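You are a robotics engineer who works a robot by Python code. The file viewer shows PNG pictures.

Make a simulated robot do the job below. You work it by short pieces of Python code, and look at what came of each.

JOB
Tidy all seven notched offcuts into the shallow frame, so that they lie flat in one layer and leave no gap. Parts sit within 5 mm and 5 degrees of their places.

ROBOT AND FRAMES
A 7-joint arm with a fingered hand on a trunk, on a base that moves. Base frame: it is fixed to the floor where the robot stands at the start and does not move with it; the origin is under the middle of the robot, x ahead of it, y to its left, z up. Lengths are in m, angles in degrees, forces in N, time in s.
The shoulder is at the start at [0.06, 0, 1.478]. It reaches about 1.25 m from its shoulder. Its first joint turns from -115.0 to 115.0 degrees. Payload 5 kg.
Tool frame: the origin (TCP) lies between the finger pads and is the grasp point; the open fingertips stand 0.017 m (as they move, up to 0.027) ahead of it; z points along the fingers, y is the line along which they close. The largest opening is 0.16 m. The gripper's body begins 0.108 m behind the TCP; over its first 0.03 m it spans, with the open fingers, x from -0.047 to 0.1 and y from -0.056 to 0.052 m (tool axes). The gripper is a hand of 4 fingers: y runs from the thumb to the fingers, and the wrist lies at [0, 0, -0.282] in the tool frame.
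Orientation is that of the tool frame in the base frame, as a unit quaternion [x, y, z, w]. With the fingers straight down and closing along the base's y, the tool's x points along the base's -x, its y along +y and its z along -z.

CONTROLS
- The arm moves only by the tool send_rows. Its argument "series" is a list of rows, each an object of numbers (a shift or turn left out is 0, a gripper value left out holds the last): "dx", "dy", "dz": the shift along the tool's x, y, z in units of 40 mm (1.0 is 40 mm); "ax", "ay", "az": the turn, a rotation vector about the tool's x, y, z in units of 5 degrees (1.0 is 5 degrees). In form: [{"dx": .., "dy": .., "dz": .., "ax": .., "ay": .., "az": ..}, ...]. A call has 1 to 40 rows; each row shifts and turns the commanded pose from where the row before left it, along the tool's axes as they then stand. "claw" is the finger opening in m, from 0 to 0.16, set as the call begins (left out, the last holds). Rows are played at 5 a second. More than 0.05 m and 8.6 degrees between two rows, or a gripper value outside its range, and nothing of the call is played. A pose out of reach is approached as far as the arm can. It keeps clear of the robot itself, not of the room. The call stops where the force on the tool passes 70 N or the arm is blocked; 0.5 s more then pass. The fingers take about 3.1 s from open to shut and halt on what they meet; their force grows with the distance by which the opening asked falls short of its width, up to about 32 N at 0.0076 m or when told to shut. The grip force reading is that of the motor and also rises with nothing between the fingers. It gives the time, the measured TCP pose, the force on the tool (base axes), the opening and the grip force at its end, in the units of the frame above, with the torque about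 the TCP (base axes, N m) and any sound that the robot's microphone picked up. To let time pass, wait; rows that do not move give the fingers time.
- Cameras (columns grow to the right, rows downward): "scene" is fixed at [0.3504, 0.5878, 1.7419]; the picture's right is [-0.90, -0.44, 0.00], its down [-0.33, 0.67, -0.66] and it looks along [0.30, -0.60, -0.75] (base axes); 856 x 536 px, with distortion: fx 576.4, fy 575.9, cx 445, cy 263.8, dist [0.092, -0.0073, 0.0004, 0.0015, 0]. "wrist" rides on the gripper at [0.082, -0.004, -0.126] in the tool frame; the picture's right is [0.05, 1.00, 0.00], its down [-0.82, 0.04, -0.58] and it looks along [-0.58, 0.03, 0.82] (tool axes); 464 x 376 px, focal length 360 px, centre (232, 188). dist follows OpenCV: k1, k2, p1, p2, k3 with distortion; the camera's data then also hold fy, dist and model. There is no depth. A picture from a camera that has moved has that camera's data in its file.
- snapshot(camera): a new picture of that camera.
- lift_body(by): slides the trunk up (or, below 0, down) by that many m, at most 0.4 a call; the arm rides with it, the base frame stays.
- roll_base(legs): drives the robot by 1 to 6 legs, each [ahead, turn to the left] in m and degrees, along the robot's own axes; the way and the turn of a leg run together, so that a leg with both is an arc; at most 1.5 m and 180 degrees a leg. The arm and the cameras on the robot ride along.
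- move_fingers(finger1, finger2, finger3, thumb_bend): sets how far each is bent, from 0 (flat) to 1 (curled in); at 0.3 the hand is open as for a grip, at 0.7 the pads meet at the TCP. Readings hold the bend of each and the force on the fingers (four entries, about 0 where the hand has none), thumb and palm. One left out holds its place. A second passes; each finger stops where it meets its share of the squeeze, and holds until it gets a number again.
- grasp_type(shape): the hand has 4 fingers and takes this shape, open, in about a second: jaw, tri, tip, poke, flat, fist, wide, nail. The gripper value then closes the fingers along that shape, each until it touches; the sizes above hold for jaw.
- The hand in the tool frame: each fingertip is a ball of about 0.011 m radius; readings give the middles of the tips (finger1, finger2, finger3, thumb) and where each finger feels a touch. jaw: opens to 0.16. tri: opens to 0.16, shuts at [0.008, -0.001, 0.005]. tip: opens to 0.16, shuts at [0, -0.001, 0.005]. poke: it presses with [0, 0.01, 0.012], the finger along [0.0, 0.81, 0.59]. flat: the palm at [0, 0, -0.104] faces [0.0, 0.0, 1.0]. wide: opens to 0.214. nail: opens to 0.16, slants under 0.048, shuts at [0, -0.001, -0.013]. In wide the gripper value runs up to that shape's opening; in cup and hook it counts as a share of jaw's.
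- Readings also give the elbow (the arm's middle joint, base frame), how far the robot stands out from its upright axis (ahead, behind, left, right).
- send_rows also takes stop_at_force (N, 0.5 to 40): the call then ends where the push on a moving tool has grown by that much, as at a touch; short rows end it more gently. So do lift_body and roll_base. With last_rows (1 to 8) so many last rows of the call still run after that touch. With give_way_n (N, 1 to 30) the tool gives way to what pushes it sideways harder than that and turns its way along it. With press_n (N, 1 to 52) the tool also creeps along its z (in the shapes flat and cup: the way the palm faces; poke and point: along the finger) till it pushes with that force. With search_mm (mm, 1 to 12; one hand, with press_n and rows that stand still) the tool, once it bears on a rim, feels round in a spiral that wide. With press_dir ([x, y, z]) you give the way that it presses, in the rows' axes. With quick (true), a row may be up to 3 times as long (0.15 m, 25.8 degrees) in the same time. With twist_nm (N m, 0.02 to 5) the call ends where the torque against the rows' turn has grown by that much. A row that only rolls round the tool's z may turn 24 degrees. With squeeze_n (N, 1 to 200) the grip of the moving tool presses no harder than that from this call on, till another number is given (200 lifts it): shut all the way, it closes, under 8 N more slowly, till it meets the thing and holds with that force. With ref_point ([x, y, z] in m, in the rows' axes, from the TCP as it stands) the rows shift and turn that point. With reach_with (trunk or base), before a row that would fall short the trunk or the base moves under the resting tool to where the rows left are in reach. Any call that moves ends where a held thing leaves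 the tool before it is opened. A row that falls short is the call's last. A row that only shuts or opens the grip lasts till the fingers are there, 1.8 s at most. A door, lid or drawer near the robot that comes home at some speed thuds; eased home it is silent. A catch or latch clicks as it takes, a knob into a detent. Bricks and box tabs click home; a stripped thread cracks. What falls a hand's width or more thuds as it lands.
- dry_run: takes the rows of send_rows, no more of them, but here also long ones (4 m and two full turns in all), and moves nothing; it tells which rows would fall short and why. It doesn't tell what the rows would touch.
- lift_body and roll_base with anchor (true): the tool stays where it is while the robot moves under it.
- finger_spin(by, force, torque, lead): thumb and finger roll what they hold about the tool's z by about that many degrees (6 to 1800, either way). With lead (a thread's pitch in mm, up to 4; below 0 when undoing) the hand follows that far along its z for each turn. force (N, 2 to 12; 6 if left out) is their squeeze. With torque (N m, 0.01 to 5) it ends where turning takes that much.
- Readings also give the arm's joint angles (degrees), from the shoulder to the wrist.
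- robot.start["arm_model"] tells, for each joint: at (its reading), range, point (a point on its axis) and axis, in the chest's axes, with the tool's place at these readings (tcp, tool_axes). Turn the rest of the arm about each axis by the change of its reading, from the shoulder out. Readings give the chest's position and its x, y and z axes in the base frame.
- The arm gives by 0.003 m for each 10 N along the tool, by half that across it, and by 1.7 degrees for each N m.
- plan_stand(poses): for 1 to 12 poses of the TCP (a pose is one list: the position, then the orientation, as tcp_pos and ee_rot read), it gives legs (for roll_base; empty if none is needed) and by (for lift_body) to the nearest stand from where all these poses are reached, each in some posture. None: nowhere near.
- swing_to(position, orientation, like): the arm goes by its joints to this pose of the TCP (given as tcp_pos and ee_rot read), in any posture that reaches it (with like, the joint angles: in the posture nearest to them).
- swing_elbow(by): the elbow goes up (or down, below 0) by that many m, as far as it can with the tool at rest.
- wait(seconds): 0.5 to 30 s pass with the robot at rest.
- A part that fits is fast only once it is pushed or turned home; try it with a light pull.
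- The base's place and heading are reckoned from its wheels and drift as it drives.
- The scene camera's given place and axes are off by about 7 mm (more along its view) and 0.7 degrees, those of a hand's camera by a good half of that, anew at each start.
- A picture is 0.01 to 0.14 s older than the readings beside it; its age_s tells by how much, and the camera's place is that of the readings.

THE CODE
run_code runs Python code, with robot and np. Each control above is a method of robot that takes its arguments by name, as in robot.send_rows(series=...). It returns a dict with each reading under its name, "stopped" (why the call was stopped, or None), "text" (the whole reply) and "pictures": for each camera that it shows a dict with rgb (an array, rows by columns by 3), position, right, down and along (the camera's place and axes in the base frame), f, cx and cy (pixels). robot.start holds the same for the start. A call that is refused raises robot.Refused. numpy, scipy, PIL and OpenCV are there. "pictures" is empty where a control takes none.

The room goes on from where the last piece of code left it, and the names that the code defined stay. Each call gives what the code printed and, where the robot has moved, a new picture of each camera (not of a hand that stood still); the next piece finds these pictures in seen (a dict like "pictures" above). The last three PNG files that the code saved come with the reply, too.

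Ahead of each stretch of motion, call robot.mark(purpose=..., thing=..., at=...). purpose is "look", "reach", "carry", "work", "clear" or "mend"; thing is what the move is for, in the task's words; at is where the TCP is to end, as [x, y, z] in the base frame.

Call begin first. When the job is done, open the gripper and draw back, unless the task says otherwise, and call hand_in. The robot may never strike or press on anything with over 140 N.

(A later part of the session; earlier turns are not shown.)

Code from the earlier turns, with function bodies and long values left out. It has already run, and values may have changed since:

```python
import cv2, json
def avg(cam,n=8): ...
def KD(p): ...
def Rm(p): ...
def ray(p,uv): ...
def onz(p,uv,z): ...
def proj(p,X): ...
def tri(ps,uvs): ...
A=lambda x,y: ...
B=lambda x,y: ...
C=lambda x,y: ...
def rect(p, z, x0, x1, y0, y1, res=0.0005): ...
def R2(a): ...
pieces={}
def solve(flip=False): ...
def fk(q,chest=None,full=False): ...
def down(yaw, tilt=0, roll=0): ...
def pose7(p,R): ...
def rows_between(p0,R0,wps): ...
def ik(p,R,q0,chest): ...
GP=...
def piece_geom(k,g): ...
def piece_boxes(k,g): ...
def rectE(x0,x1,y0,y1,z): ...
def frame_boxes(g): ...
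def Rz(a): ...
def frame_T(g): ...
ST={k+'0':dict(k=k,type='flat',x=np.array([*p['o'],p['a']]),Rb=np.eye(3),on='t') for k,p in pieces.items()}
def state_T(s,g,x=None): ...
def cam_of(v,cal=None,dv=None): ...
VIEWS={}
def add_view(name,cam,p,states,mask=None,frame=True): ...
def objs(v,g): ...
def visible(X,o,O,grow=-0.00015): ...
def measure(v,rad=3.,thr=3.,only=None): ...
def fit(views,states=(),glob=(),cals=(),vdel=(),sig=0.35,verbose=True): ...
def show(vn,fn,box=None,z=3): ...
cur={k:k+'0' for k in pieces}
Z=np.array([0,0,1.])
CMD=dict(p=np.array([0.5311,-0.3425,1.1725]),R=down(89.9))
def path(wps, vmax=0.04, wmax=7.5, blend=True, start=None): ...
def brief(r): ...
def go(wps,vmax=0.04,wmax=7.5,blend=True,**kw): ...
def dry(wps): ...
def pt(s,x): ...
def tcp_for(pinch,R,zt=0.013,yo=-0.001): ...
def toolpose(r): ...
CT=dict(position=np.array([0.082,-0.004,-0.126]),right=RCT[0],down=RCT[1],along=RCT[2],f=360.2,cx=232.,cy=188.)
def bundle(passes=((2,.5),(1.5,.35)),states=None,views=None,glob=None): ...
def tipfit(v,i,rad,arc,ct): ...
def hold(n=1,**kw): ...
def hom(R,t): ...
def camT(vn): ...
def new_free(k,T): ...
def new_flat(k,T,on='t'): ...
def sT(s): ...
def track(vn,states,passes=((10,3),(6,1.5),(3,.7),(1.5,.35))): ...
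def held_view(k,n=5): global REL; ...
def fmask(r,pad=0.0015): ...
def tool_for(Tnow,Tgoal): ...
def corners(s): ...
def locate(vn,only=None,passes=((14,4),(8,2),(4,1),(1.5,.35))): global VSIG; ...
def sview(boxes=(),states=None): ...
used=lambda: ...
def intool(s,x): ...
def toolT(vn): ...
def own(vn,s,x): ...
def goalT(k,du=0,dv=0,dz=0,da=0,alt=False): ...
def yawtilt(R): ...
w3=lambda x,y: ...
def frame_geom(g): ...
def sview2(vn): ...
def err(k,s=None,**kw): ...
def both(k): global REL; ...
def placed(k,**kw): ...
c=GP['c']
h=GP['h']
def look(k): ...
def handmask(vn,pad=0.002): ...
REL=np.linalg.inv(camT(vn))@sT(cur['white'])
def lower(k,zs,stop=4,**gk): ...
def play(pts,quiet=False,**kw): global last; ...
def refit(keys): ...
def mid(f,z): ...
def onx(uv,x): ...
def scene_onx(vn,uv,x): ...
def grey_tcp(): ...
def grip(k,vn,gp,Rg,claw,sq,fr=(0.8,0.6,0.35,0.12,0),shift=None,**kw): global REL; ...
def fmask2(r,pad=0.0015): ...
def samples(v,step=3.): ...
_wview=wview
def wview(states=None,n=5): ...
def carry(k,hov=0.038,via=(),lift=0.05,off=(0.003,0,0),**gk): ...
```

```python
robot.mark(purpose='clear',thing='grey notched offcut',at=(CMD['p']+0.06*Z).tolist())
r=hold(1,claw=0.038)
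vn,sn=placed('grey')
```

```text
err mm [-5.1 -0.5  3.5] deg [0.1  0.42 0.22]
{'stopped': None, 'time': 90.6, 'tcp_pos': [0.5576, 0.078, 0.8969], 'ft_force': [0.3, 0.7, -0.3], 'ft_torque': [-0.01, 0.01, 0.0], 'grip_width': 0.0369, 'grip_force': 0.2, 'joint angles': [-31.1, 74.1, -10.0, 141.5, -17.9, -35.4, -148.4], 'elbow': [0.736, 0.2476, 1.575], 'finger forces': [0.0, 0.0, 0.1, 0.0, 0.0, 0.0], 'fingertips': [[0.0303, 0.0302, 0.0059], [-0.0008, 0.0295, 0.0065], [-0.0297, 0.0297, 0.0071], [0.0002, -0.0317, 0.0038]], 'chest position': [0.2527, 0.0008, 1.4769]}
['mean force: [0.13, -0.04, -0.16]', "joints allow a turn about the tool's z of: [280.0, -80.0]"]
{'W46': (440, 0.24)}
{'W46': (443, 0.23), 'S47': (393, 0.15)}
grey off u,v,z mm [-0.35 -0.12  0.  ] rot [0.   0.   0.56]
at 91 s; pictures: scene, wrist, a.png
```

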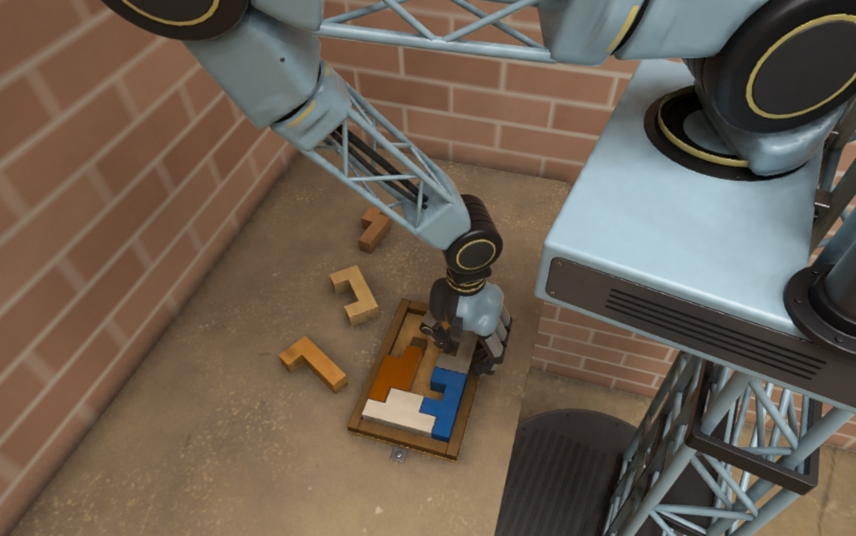

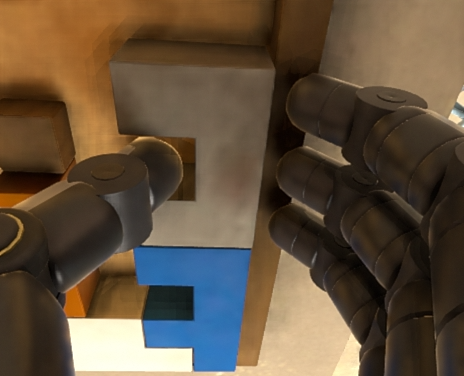

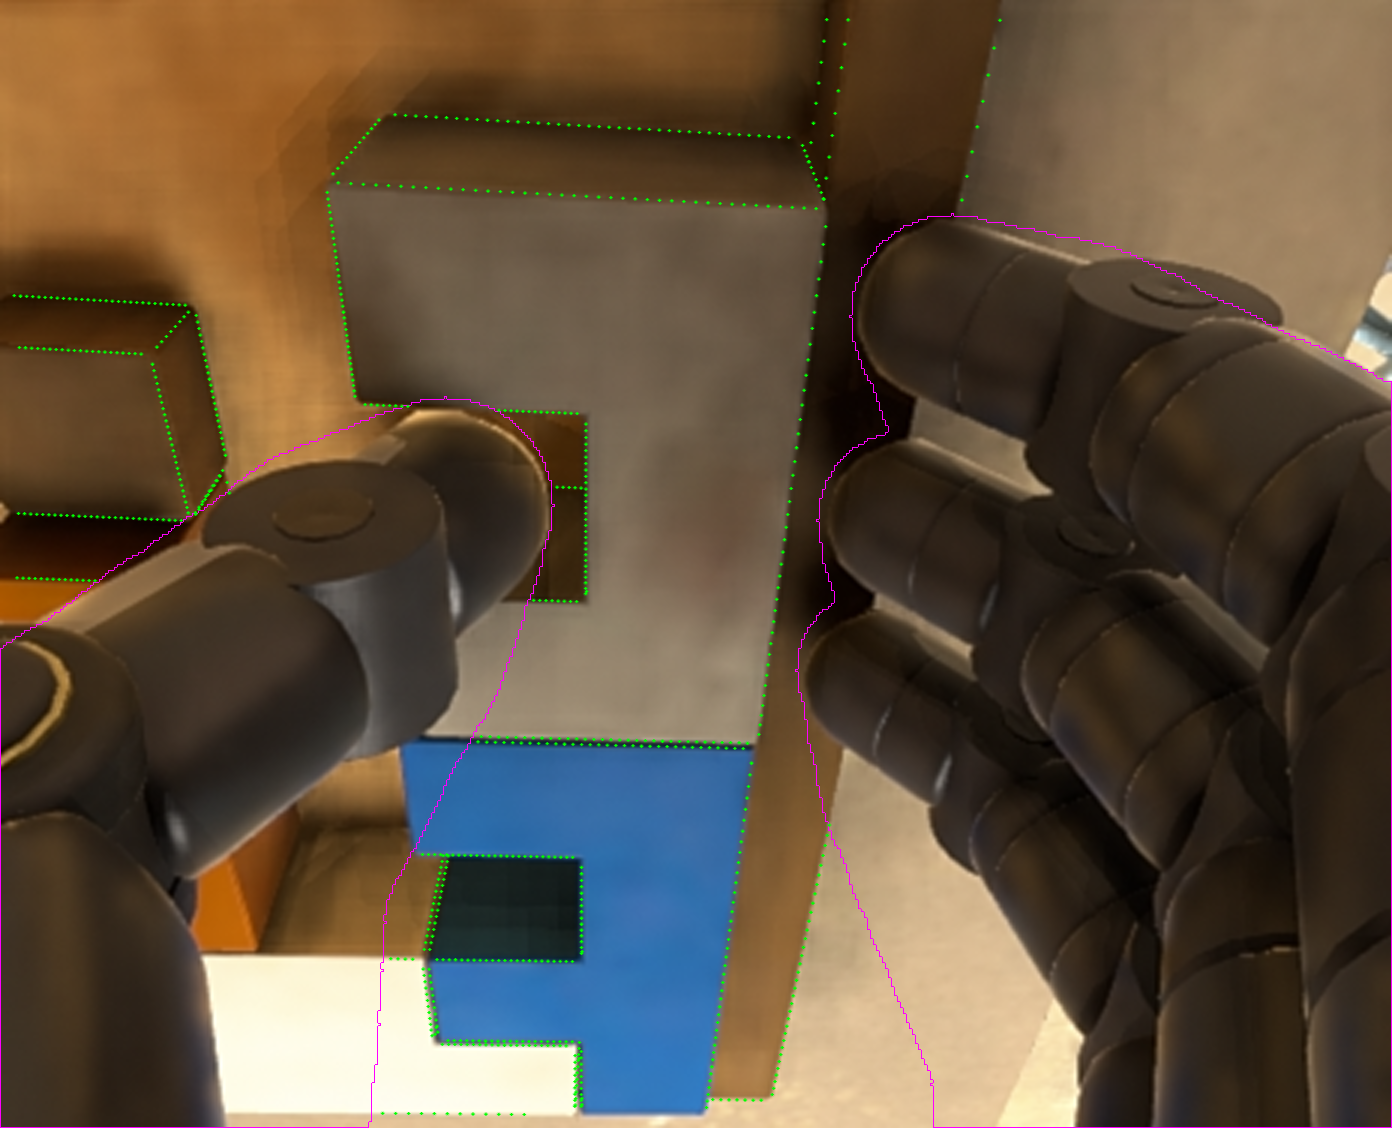

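```python
play([(CMD['p']+d*Z,CMD['R']) for d in (0.008,0.025,0.04,0.045)],quiet=True)
def yel_tcp():
    s=cur['yellow'];ya=ST[s]['x'][2]+90
    return tcp_for(pt(s,[2*c,0.5*c,h/2-0.0056]),down(ya),zt=0.006,yo=-0.003),ya
gy,ya=yel_tcp()
robot.mark(purpose='reach',thing='yellow notched offcut',at=gy.tolist())
last=robot.grasp_type(shape='tip')
wps=[((gy+CMD['p'])/2*[1,1,0]+0.95*Z,(122,0)),(gy+0.04*Z,(ya,0))]
r=go(wps,claw=0.048)
vn=look('yellow')
```

```text
err mm [-3.   0.6  2.1] deg [ 0.19  0.54 -0.05]
{'stopped': None, 'time': 97.2, 'tcp_pos': [0.8026, 0.0336, 0.9234], 'ft_force': [-0.4, 0.1, 0.2], 'ft_torque': [-0.01, 0.01, -0.01], 'grip_width': 0.0482, 'grip_force': 0.0, 'joint angles': [-2.4, 63.2, 1.3, 118.8, 32.0, -1.8, -80.6], 'elbow': [0.7778, 0.0231, 1.6636], 'finger forces': [0.0, 0.0, 0.1, 0.0, 0.0, 0.0], 'fingertips': [[0.0303, 0.1255, -0.0153], [0.0003, 0.0336, 0.0059], [-0.0302, 0.1248, -0.0151], [0.0008, -0.0374, 0.0037]], 'chest position': [0.2539, -0.0, 1.48]}
["joints allow a turn about the tool's z of: [330.0, -220.0]"]
{'W48': (283, 0.14)}
piece moved [-0.0003 -0.0006  0.4565] dv [-0.0009 -0.0001 -0.0001 -0.0243  0.0426 -0.0013] tool-cmd [-2.1 -0.6  0.8]
at 97 s; pictures: scene, wrist, a.png
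```

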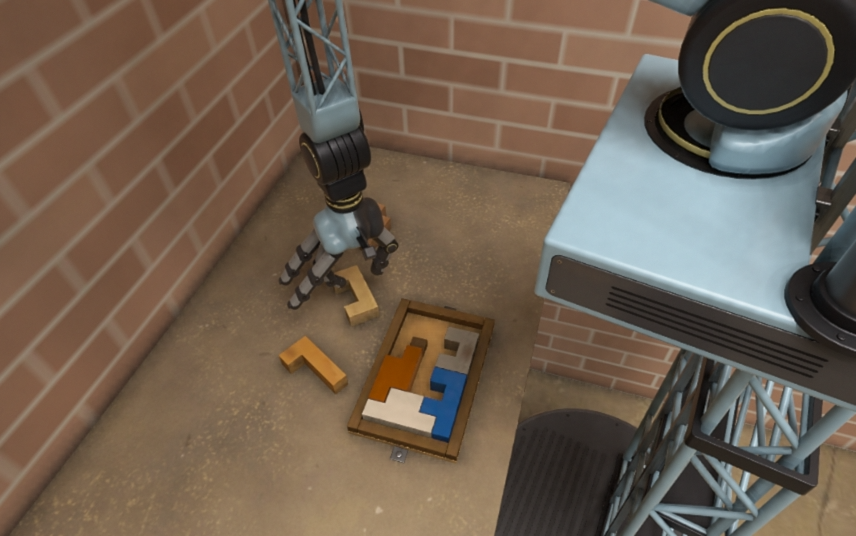

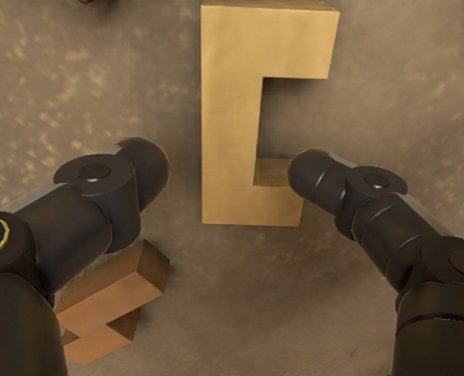

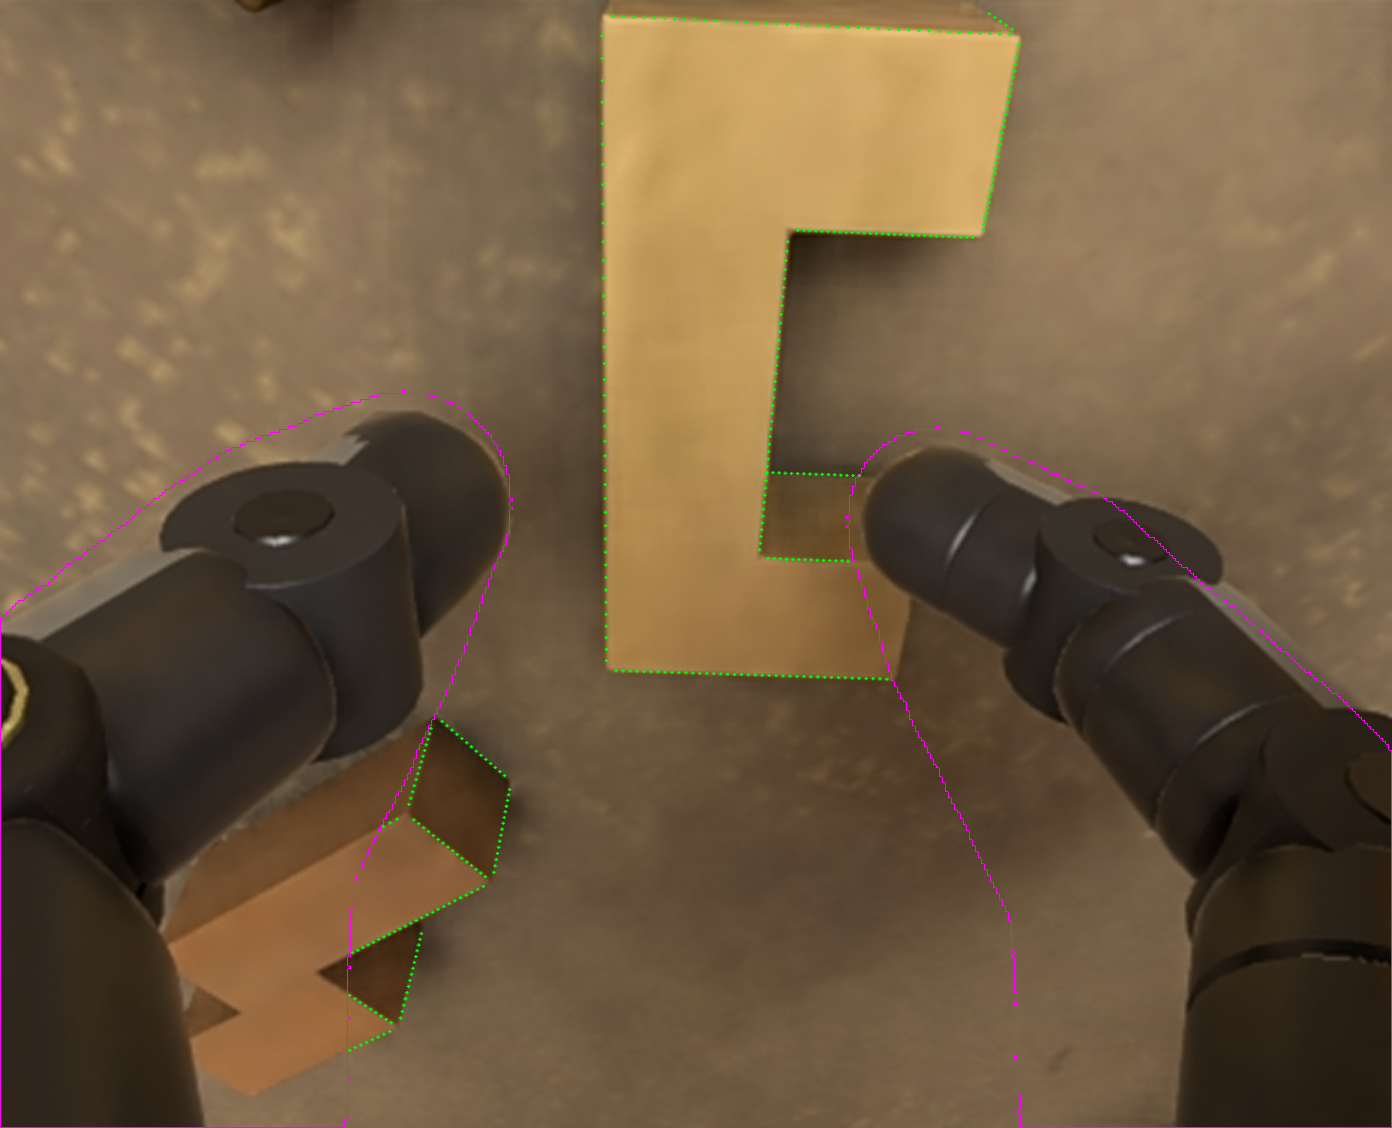

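```python
gy,ya=yel_tcp()
vn=grip('yellow',vn,gy,down(ya),0.014,18,fr=(0.75,0.45,0.2,0.05,0))
```

```text
err mm [-2.8 -0.   2.1] deg [ 0.26  0.4  -0.03]
{'stopped': None, 'time': 100.2, 'tcp_pos': [0.8048, 0.0334, 0.8826], 'ft_force': [0.1, -0.3, 0.2], 'ft_torque': [-0.03, 0.02, 0.01], 'grip_width': 0.0259, 'grip_force': 18.2, 'joint angles': [-1.5, 68.0, 2.2, 115.6, 30.7, -3.7, -80.4], 'elbow': [0.792, 0.0129, 1.6275], 'finger forces': [0.0, 15.6, 0.0, 0.1, 15.9, 0.1], 'fingertips': [[0.0299, 0.1048, -0.0011], [0.0003, 0.0213, 0.0053], [-0.03, 0.1045, -0.0009], [0.0003, -0.0247, 0.0033]], 'chest position': [0.2538, -0.0001, 1.48]}
['mean force: [-0.02, -0.03, 0.3]', 'touch: [-, [0.0, 0.013, 0.0055], -, [0.0003, -0.0149, 0.003]]', "joints allow a turn about the tool's z of: [330.0, -230.0]"]
{'W49': (252, 0.19)}
[  0.7489   0.0544 -37.6692] [  0.75     0.0547 -37.6559] [-0.0004  0.0007 -0.0003 -0.0407 -0.0055 -0.026 ]
tips in own frame (mm) [[28.0, 121.1, 17.7], [57.4, 37.6, 11.2], [87.9, 120.7, 16.9], [57.3, -8.4, 13.4]]
at 100 s; pictures: scene, wrist, a.png
```

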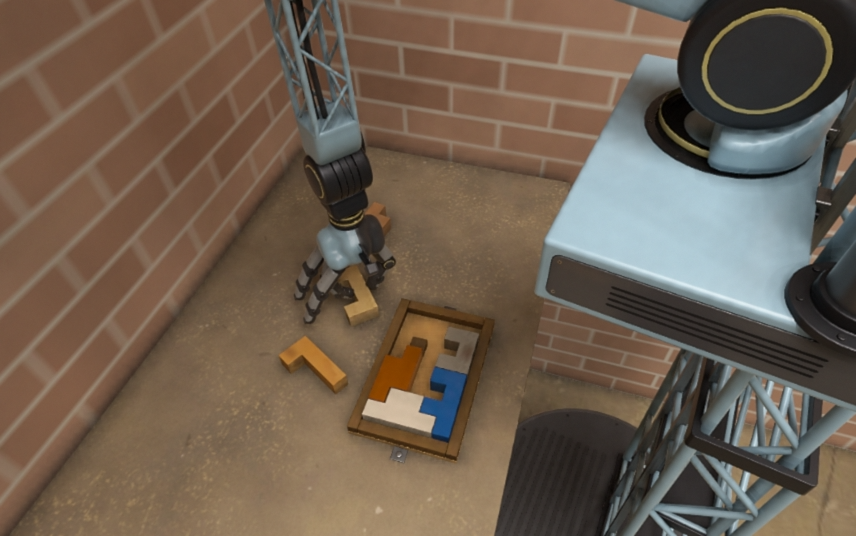

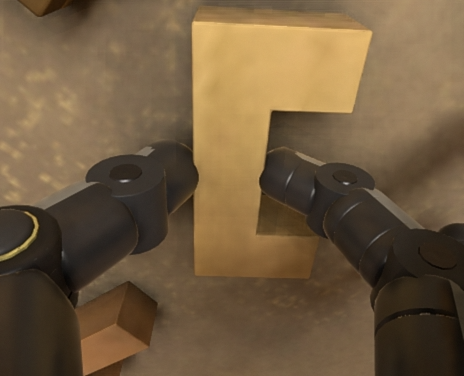

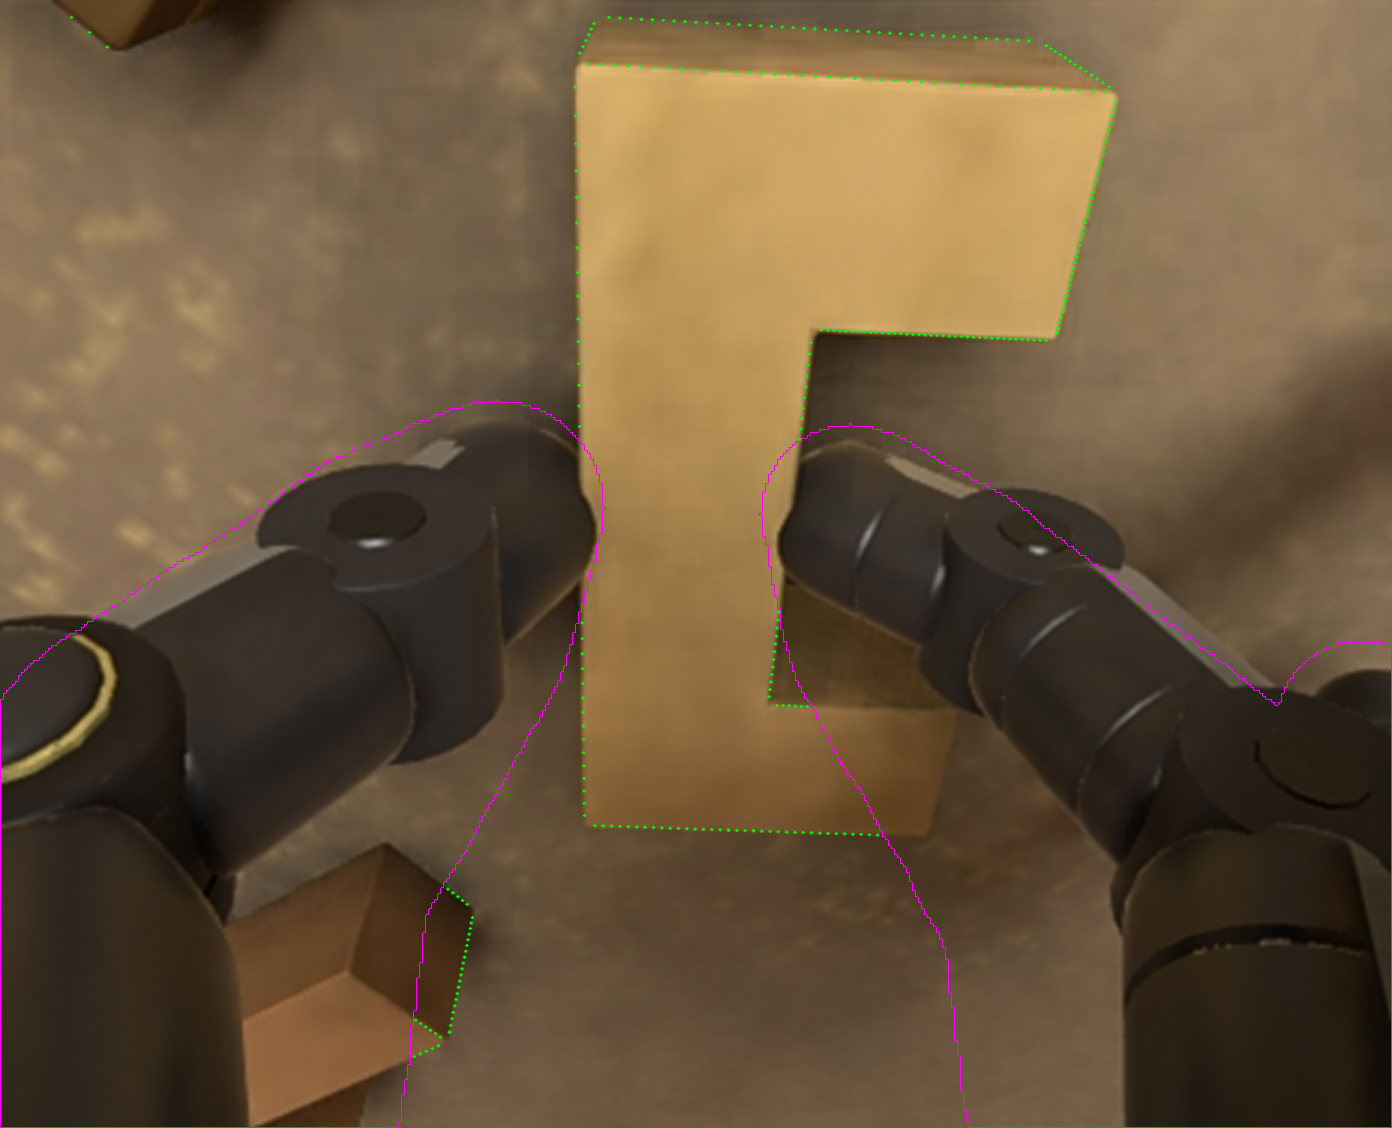

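```python
pg,Rg=tool_for(sT(cur['yellow']),goalT('yellow'))
vn,sn=carry('yellow',lift=0.05,via=[((CMD['p']+pg)/2*[1,1,0]+0.955*Z,(122,0))],off=(0.001,0,0))
```

```text
[0.6054 0.1304 0.8894] (np.float64(-169.7), array([ 0.,  0., -0.]))
err mm [-3.6 -0.6  2.5] deg [ 0.06  0.25 -0.05]
{'stopped': None, 'time': 105.4, 'tcp_pos': [0.6028, 0.1298, 0.9299], 'ft_force': [-0.3, 0.2, -0.7], 'ft_torque': [-0.01, -0.01, 0.01], 'grip_width': 0.0259, 'grip_force': 17.9, 'joint angles': [-34.0, 65.9, -8.5, 139.4, -18.2, -26.0, -143.2], 'elbow': [0.7099, 0.2596, 1.6443], 'finger forces': [0.0, 15.8, 0.0, 0.0, 15.8, 0.0], 'fingertips': [[0.0296, 0.0968, 0.0032], [0.0003, 0.0213, 0.0053], [-0.0296, 0.0936, 0.0041], [0.0003, -0.0247, 0.0033]], 'chest position': [0.2533, -0.0008, 1.4783]}
['touch: [-, [0.0, 0.0128, 0.0054], -, [0.0006, -0.0154, 0.0029]]', "joints allow a turn about the tool's z of: [330.0, -100.0]"]
{'W50': (601, 0.26)}
yellow2 slip in piece axes deg [-1.18  0.2  -0.1 ] mm [-0.  -0.2  0.1] sd [0.0001 0.0001 0.0001 0.1005 0.3058 0.0944] dv [-0.0005  0.     -0.001  -0.0053 -0.0875  0.0628]
{'W50': (600, 0.26), 'S51': (278, 0.14)}
yellow off u,v,z mm [-5.54 -1.19 39.31] rot [ 0.39 -0.71  0.13]
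at 105 s; pictures: scene, wrist, a.png, b.png
```

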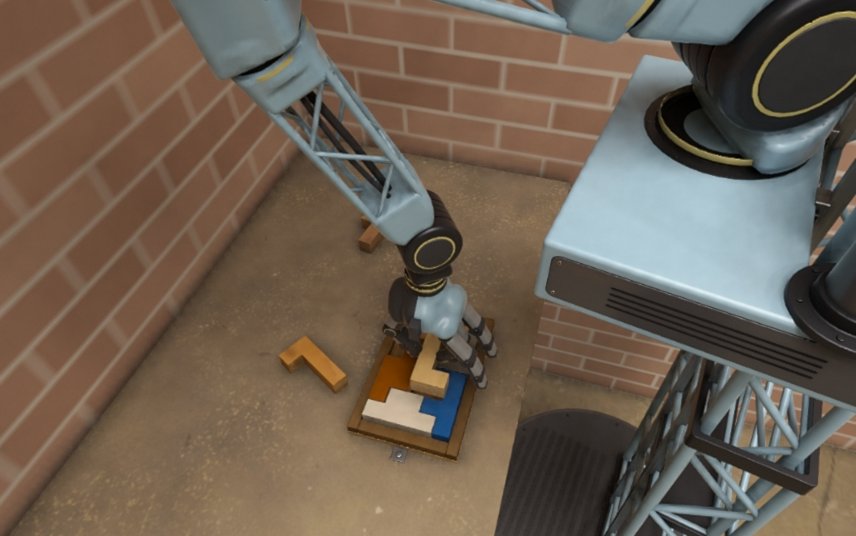

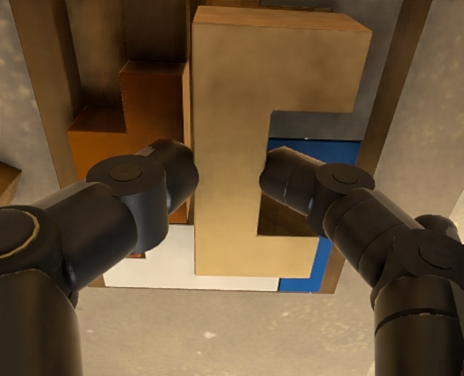

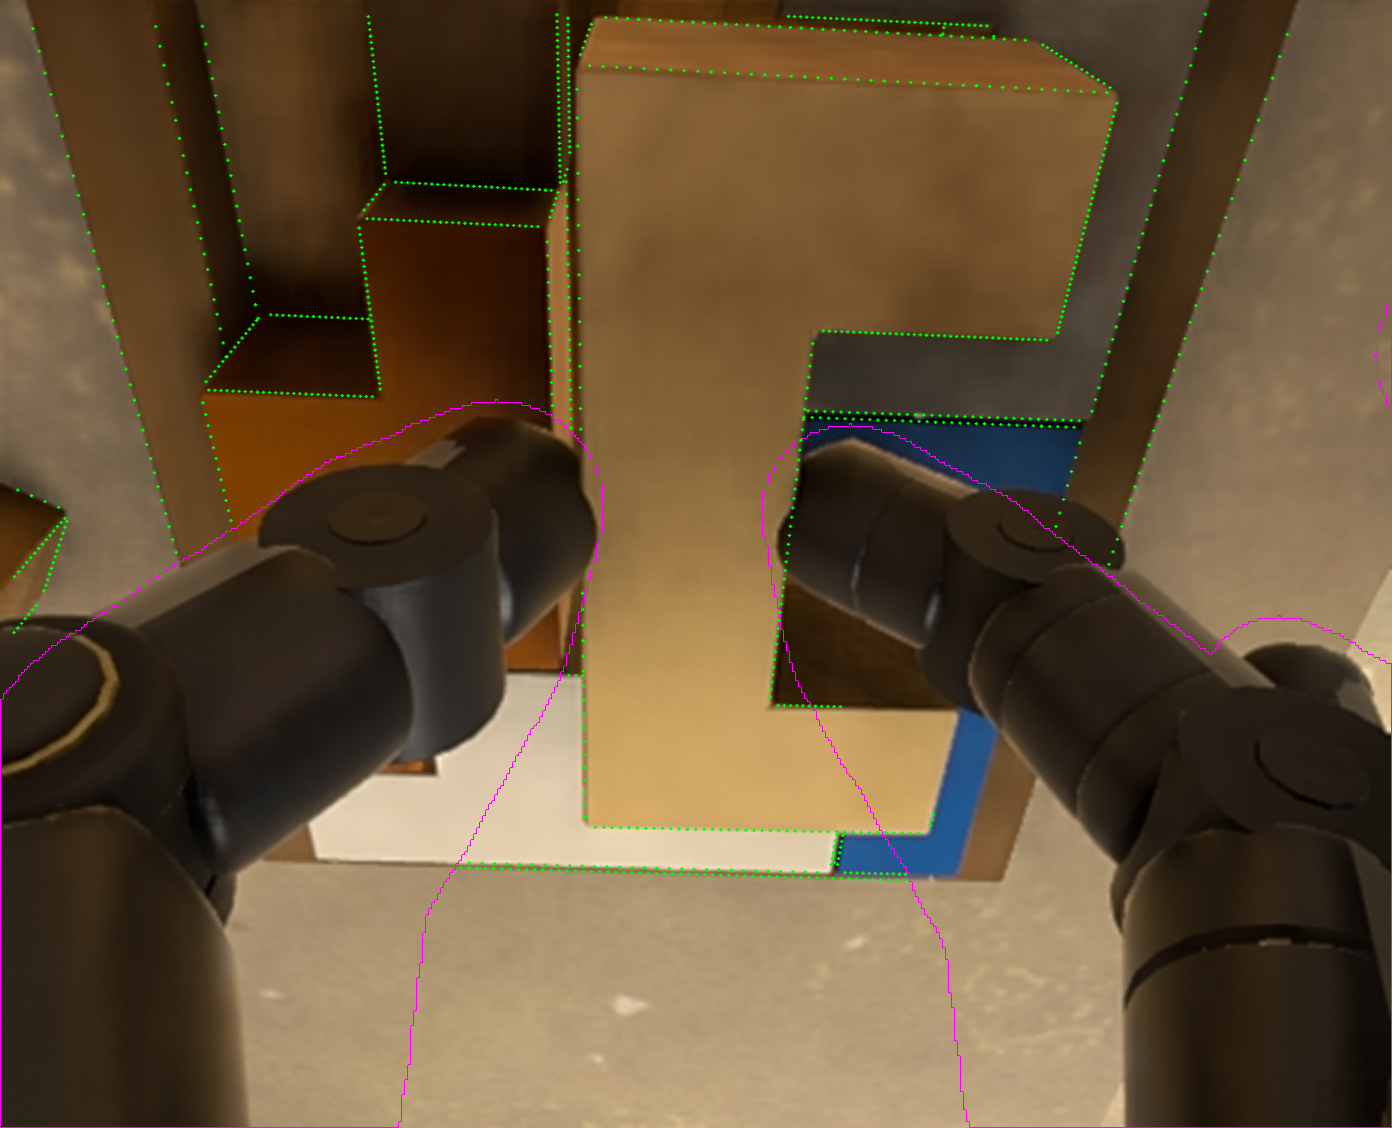

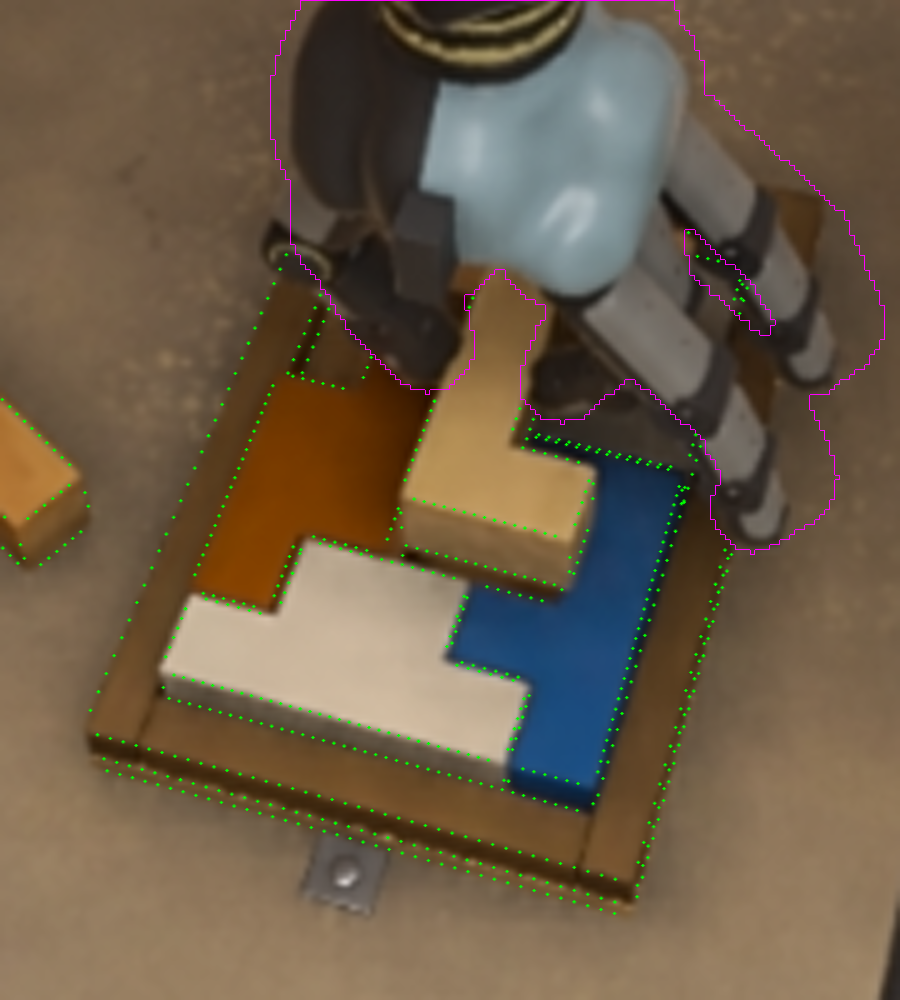

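```python
from scipy.optimize import minimize
def outline(k,T,n=12):
    E=piece_geom(k,GP);E=E[:len(E)//3];s=np.linspace(0,1,n)[:,None,None]
    X=(E[:,0]*(1-s)+E[:,1]*s).reshape(-1,3);X[:,2]=0;return X@T[:3,:3].T+T[:3,3]
def sdist(X,bx,T):
    Y=((X-T[:3,3])@T[:3,:3])[:,:2];d=np.maximum(bx[None,:,0,:2]-Y[:,None],Y[:,None]-bx[None,:,1,:2])
    return (np.linalg.norm(np.maximum(d,0),axis=2)+np.minimum(d.max(2),0)).min()
def gaps(k,T):
    X=outline(k,T);g={'frame':sdist(X,frame_boxes(GP),hom(*frame_T(GP)))}
    for o in pieces:
        if o!=k and ST[cur[o]].get('on')=='f': g[o]=min(sdist(X,piece_boxes(o,GP),sT(cur[o])),sdist(outline(o,sT(cur[o])),piece_boxes(k,GP),T))
    return {a:round(float(b)*1000,3) for a,b in g.items()}
def best(k):
    f=lambda x:np.log(sum(np.exp(-4*v) for v in gaps(k,goalT(k,x[0]/1e3,x[1]/1e3,0,x[2])).values()))+0.02*(x@x)
    r=minimize(f,[0,0,0.1],method='Nelder-Mead',options=dict(initial_simplex=[[0,0,0],[.4,0,0],[0,.4,0],[0,0,.3]],xatol=.02,fatol=.005));x=r.x
    print(x.round(2),gaps(k,goalT(k,x[0]/1e3,x[1]/1e3,0,x[2])));return dict(du=x[0]/1e3,dv=x[1]/1e3,da=x[2])
refit(['brown','white','blue','grey'])
for rad,sg in [(1.5,.35)]:
    measure(VIEWS[vn],rad);measure(VIEWS[sn],rad);fit([vn,sn],[cur['yellow']],vdel=[vn],sig=sg)
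err('yellow');gk=best('yellow')
vn,sn=lower('yellow',[0.037,0.035,0.034],**gk);print(gaps('yellow',sT(cur['yellow'])))
```

```text
brown off u,v,z mm [0.43 0.13 0.  ] rot [0.  0.  0.5]
white off u,v,z mm [-0.86  0.03  0.  ] rot [0.   0.   0.03]
blue off u,v,z mm [-0.68 -0.07  0.  ] rot [0.   0.   0.49]
grey off u,v,z mm [-0.36 -0.11  0.  ] rot [0.   0.   0.59]
{'W50': (636, 0.24), 'S51': (277, 0.12)}
yellow off u,v,z mm [-5.63 -1.26 39.25] rot [ 0.39 -0.82  0.18]
[-0.35  0.08  0.04] {'frame': 1.958, 'blue': 1.256, 'brown': 1.97, 'grey': 1.263, 'white': 1.334}
err mm [-3.8  0.1  2.1] deg [0.03 0.28 0.16]
{'stopped': None, 'time': 106.4, 'tcp_pos': [0.6078, 0.1329, 0.924], 'ft_force': [-0.7, 0.3, -1.2], 'ft_torque': [0.01, 0.0, 0.01], 'grip_width': 0.0259, 'grip_force': 18.4, 'joint angles': [-33.6, 66.2, -8.0, 137.9, -18.8, -24.0, -142.8], 'elbow': [0.7126, 0.2576, 1.6413], 'finger forces': [0.0, 15.7, 0.0, 0.0, 15.8, 0.1], 'fingertips': [[0.0296, 0.0968, 0.0032], [0.0003, 0.0213, 0.0053], [-0.0296, 0.0936, 0.0041], [0.0003, -0.0247, 0.0033]], 'chest position': [0.2534, -0.001, 1.4783]}
['touch: [-, [-0.0003, 0.0132, 0.0047], -, [0.0001, -0.0149, 0.0032]]', "joints allow a turn about the tool's z of: [340.0, -100.0]"]
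{'W52': (528, 0.24)}
yellow3 slip in piece axes deg [-0.44  0.04 -0.16] mm [ 0.  -0.2  0. ] sd [0.0001 0.0001 0.0001 0.1062 0.3157 0.0936] dv [-0.0009 -0.0002  0.0002  0.0176 -0.0189 -0.002 ]
{'W52': (526, 0.24), 'S53': (251, 0.1)}
yellow off u,v,z mm [-0.45  1.89 33.77] rot [ 0.15 -0.3  -0.15]
{'frame': 2.186, 'blue': -0.649, 'brown': 1.717, 'grey': -0.728, 'white': -0.577}
at 106 s; pictures: scene, wrist, a.png, b.png
```

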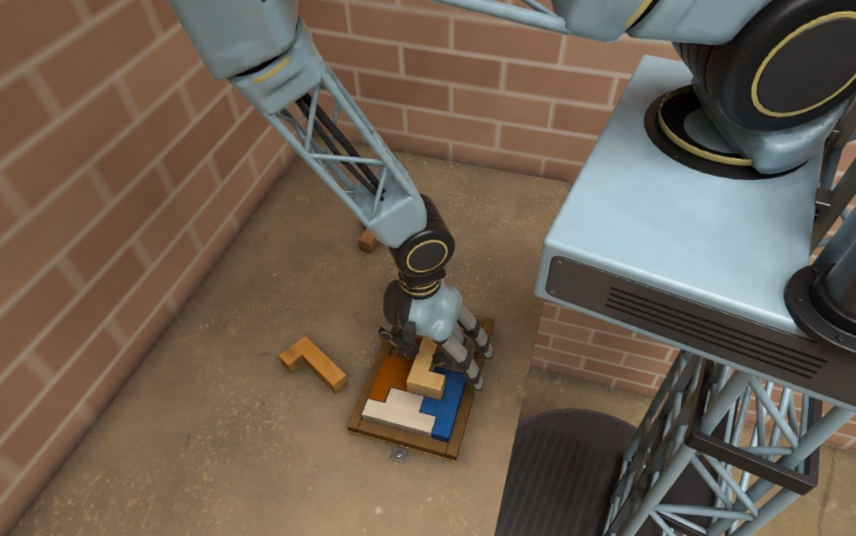

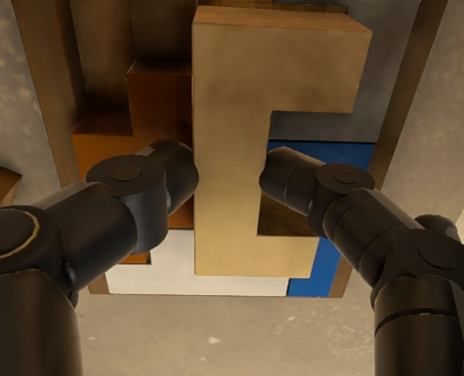

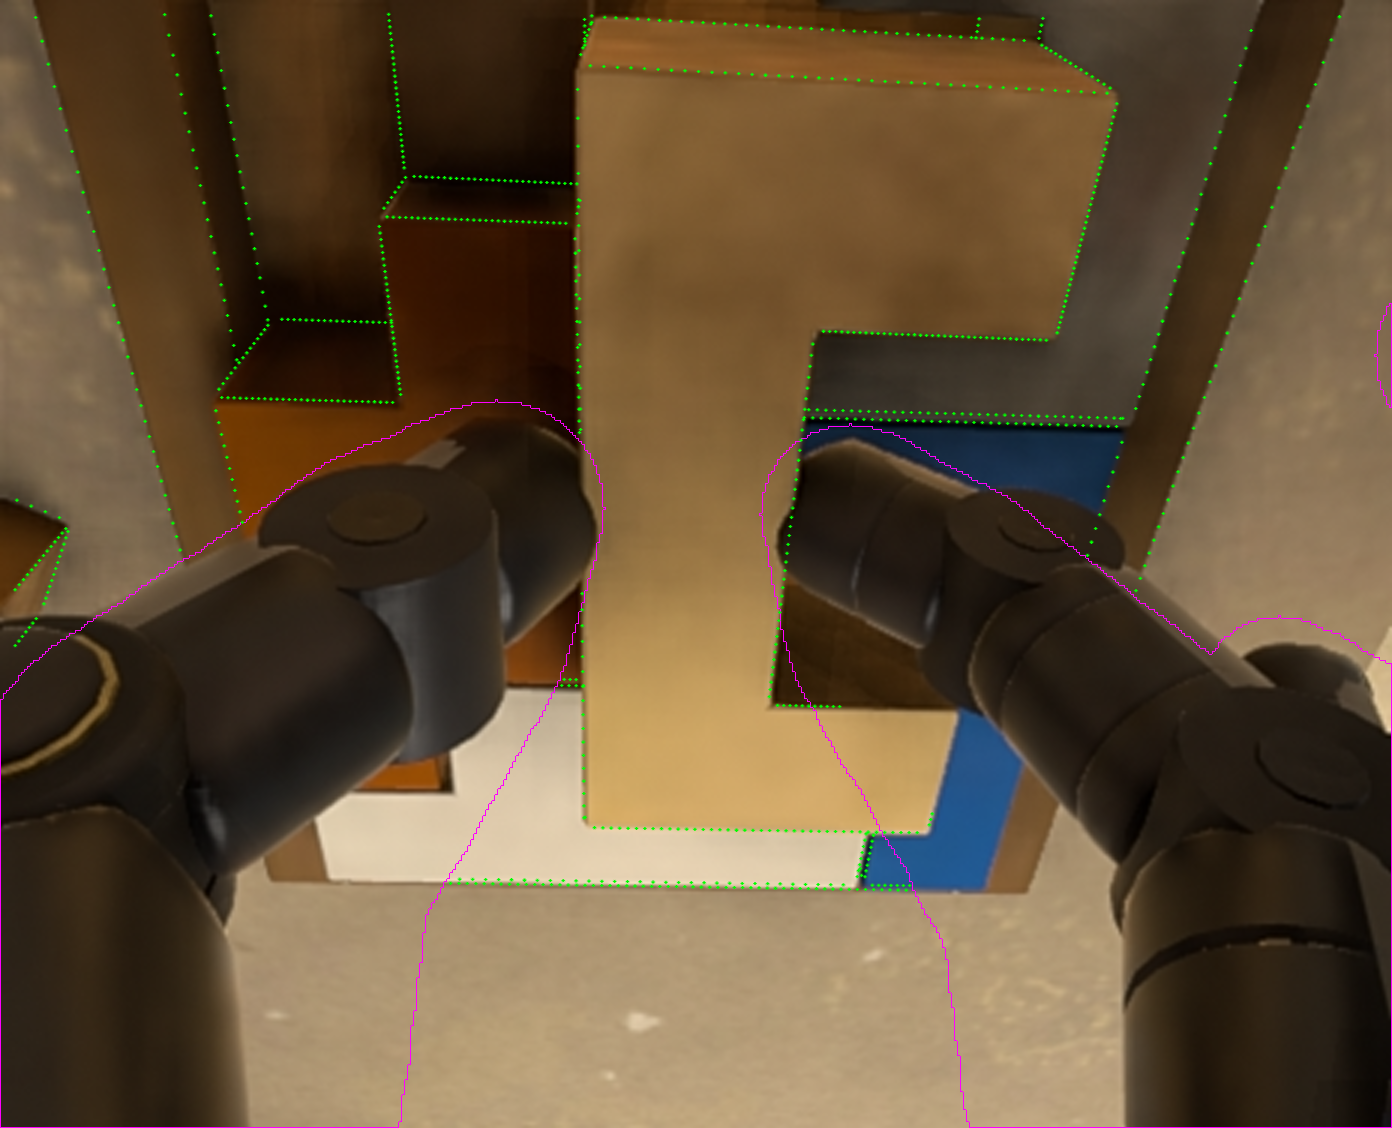

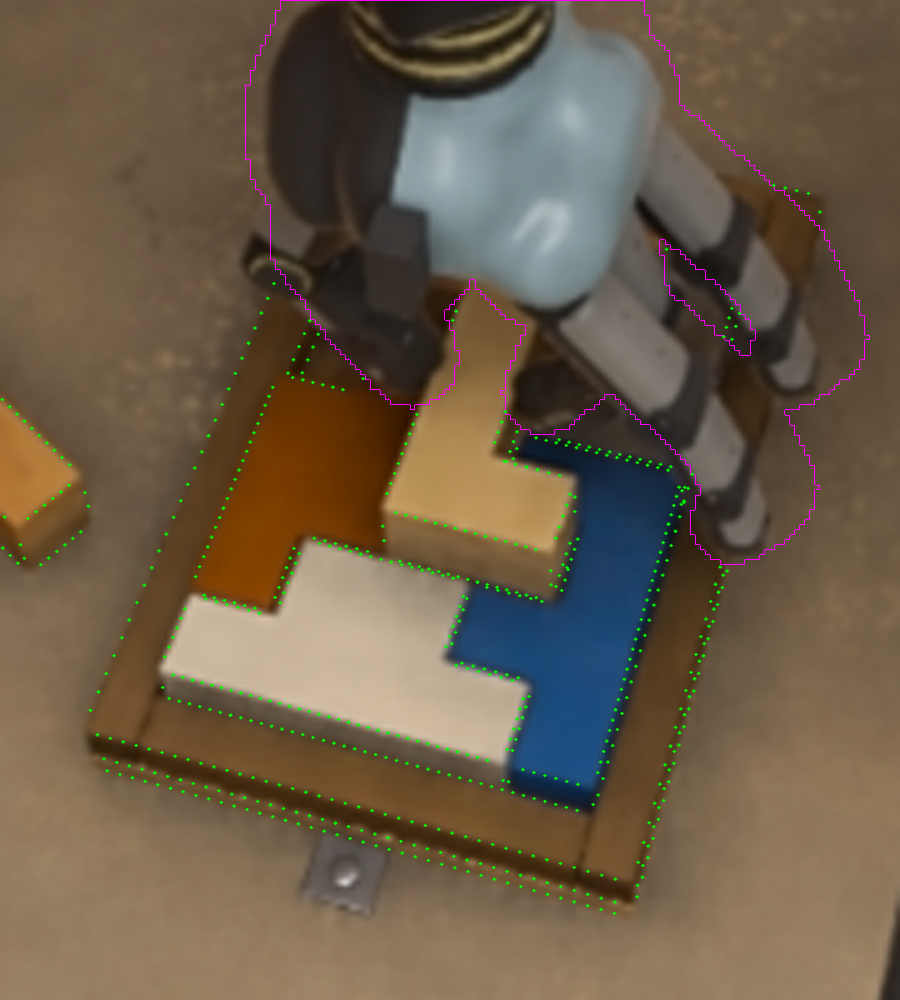

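```python
def seed(vn,v0):
    Tc=hom(*VIEWS[vn]['cmd'][::-1])@np.linalg.inv(hom(*VIEWS[v0]['cmd'][::-1]))@camT(v0)
    VIEWS[vn]['d'][:]=0
    VIEWS[vn]['p']['position']=VIEWS[vn]['p']['position']+(Tc[:3,3]-camT(vn)[:3,3])
def setT(s,T): ST[s]['Rb']=T[:3,:3].copy();ST[s]['x']=np.r_[T[:3,:3]@ST[s]['piv']+T[:3,3],0,0,0]
s=cur['yellow'];seed(vn,'W50');setT(s,camT(vn)@REL)
for rad,sg in [(2,.6),(1.5,.35),(1.5,.35)]:
    measure(VIEWS[vn],rad);measure(VIEWS[sn],rad);fit([vn,sn],[s],vdel=[vn],sig=sg)
err('yellow');print(gaps('yellow',sT(s)),VIEWS[vn]['d']);REL=np.linalg.inv(camT(vn))@sT(s)
show(vn,'a.png');show(sn,'b.png',(350,310,490,450),8)
```

```text
{'W52': (541, 0.29), 'S53': (252, 0.1)}
{'W52': (572, 0.25), 'S53': (252, 0.09)}
{'W52': (568, 0.25), 'S53': (251, 0.09)}
yellow off u,v,z mm [-0.57  0.8  33.58] rot [ 0.13 -0.38 -0.01]
{'frame': 2.216, 'blue': 0.499, 'brown': 1.913, 'grey': 0.449, 'white': 0.538} [ 0.0003 -0.0001  0.0007  0.0056 -0.0801  0.1429]
at 106 s; pictures: a.png, b.png
```

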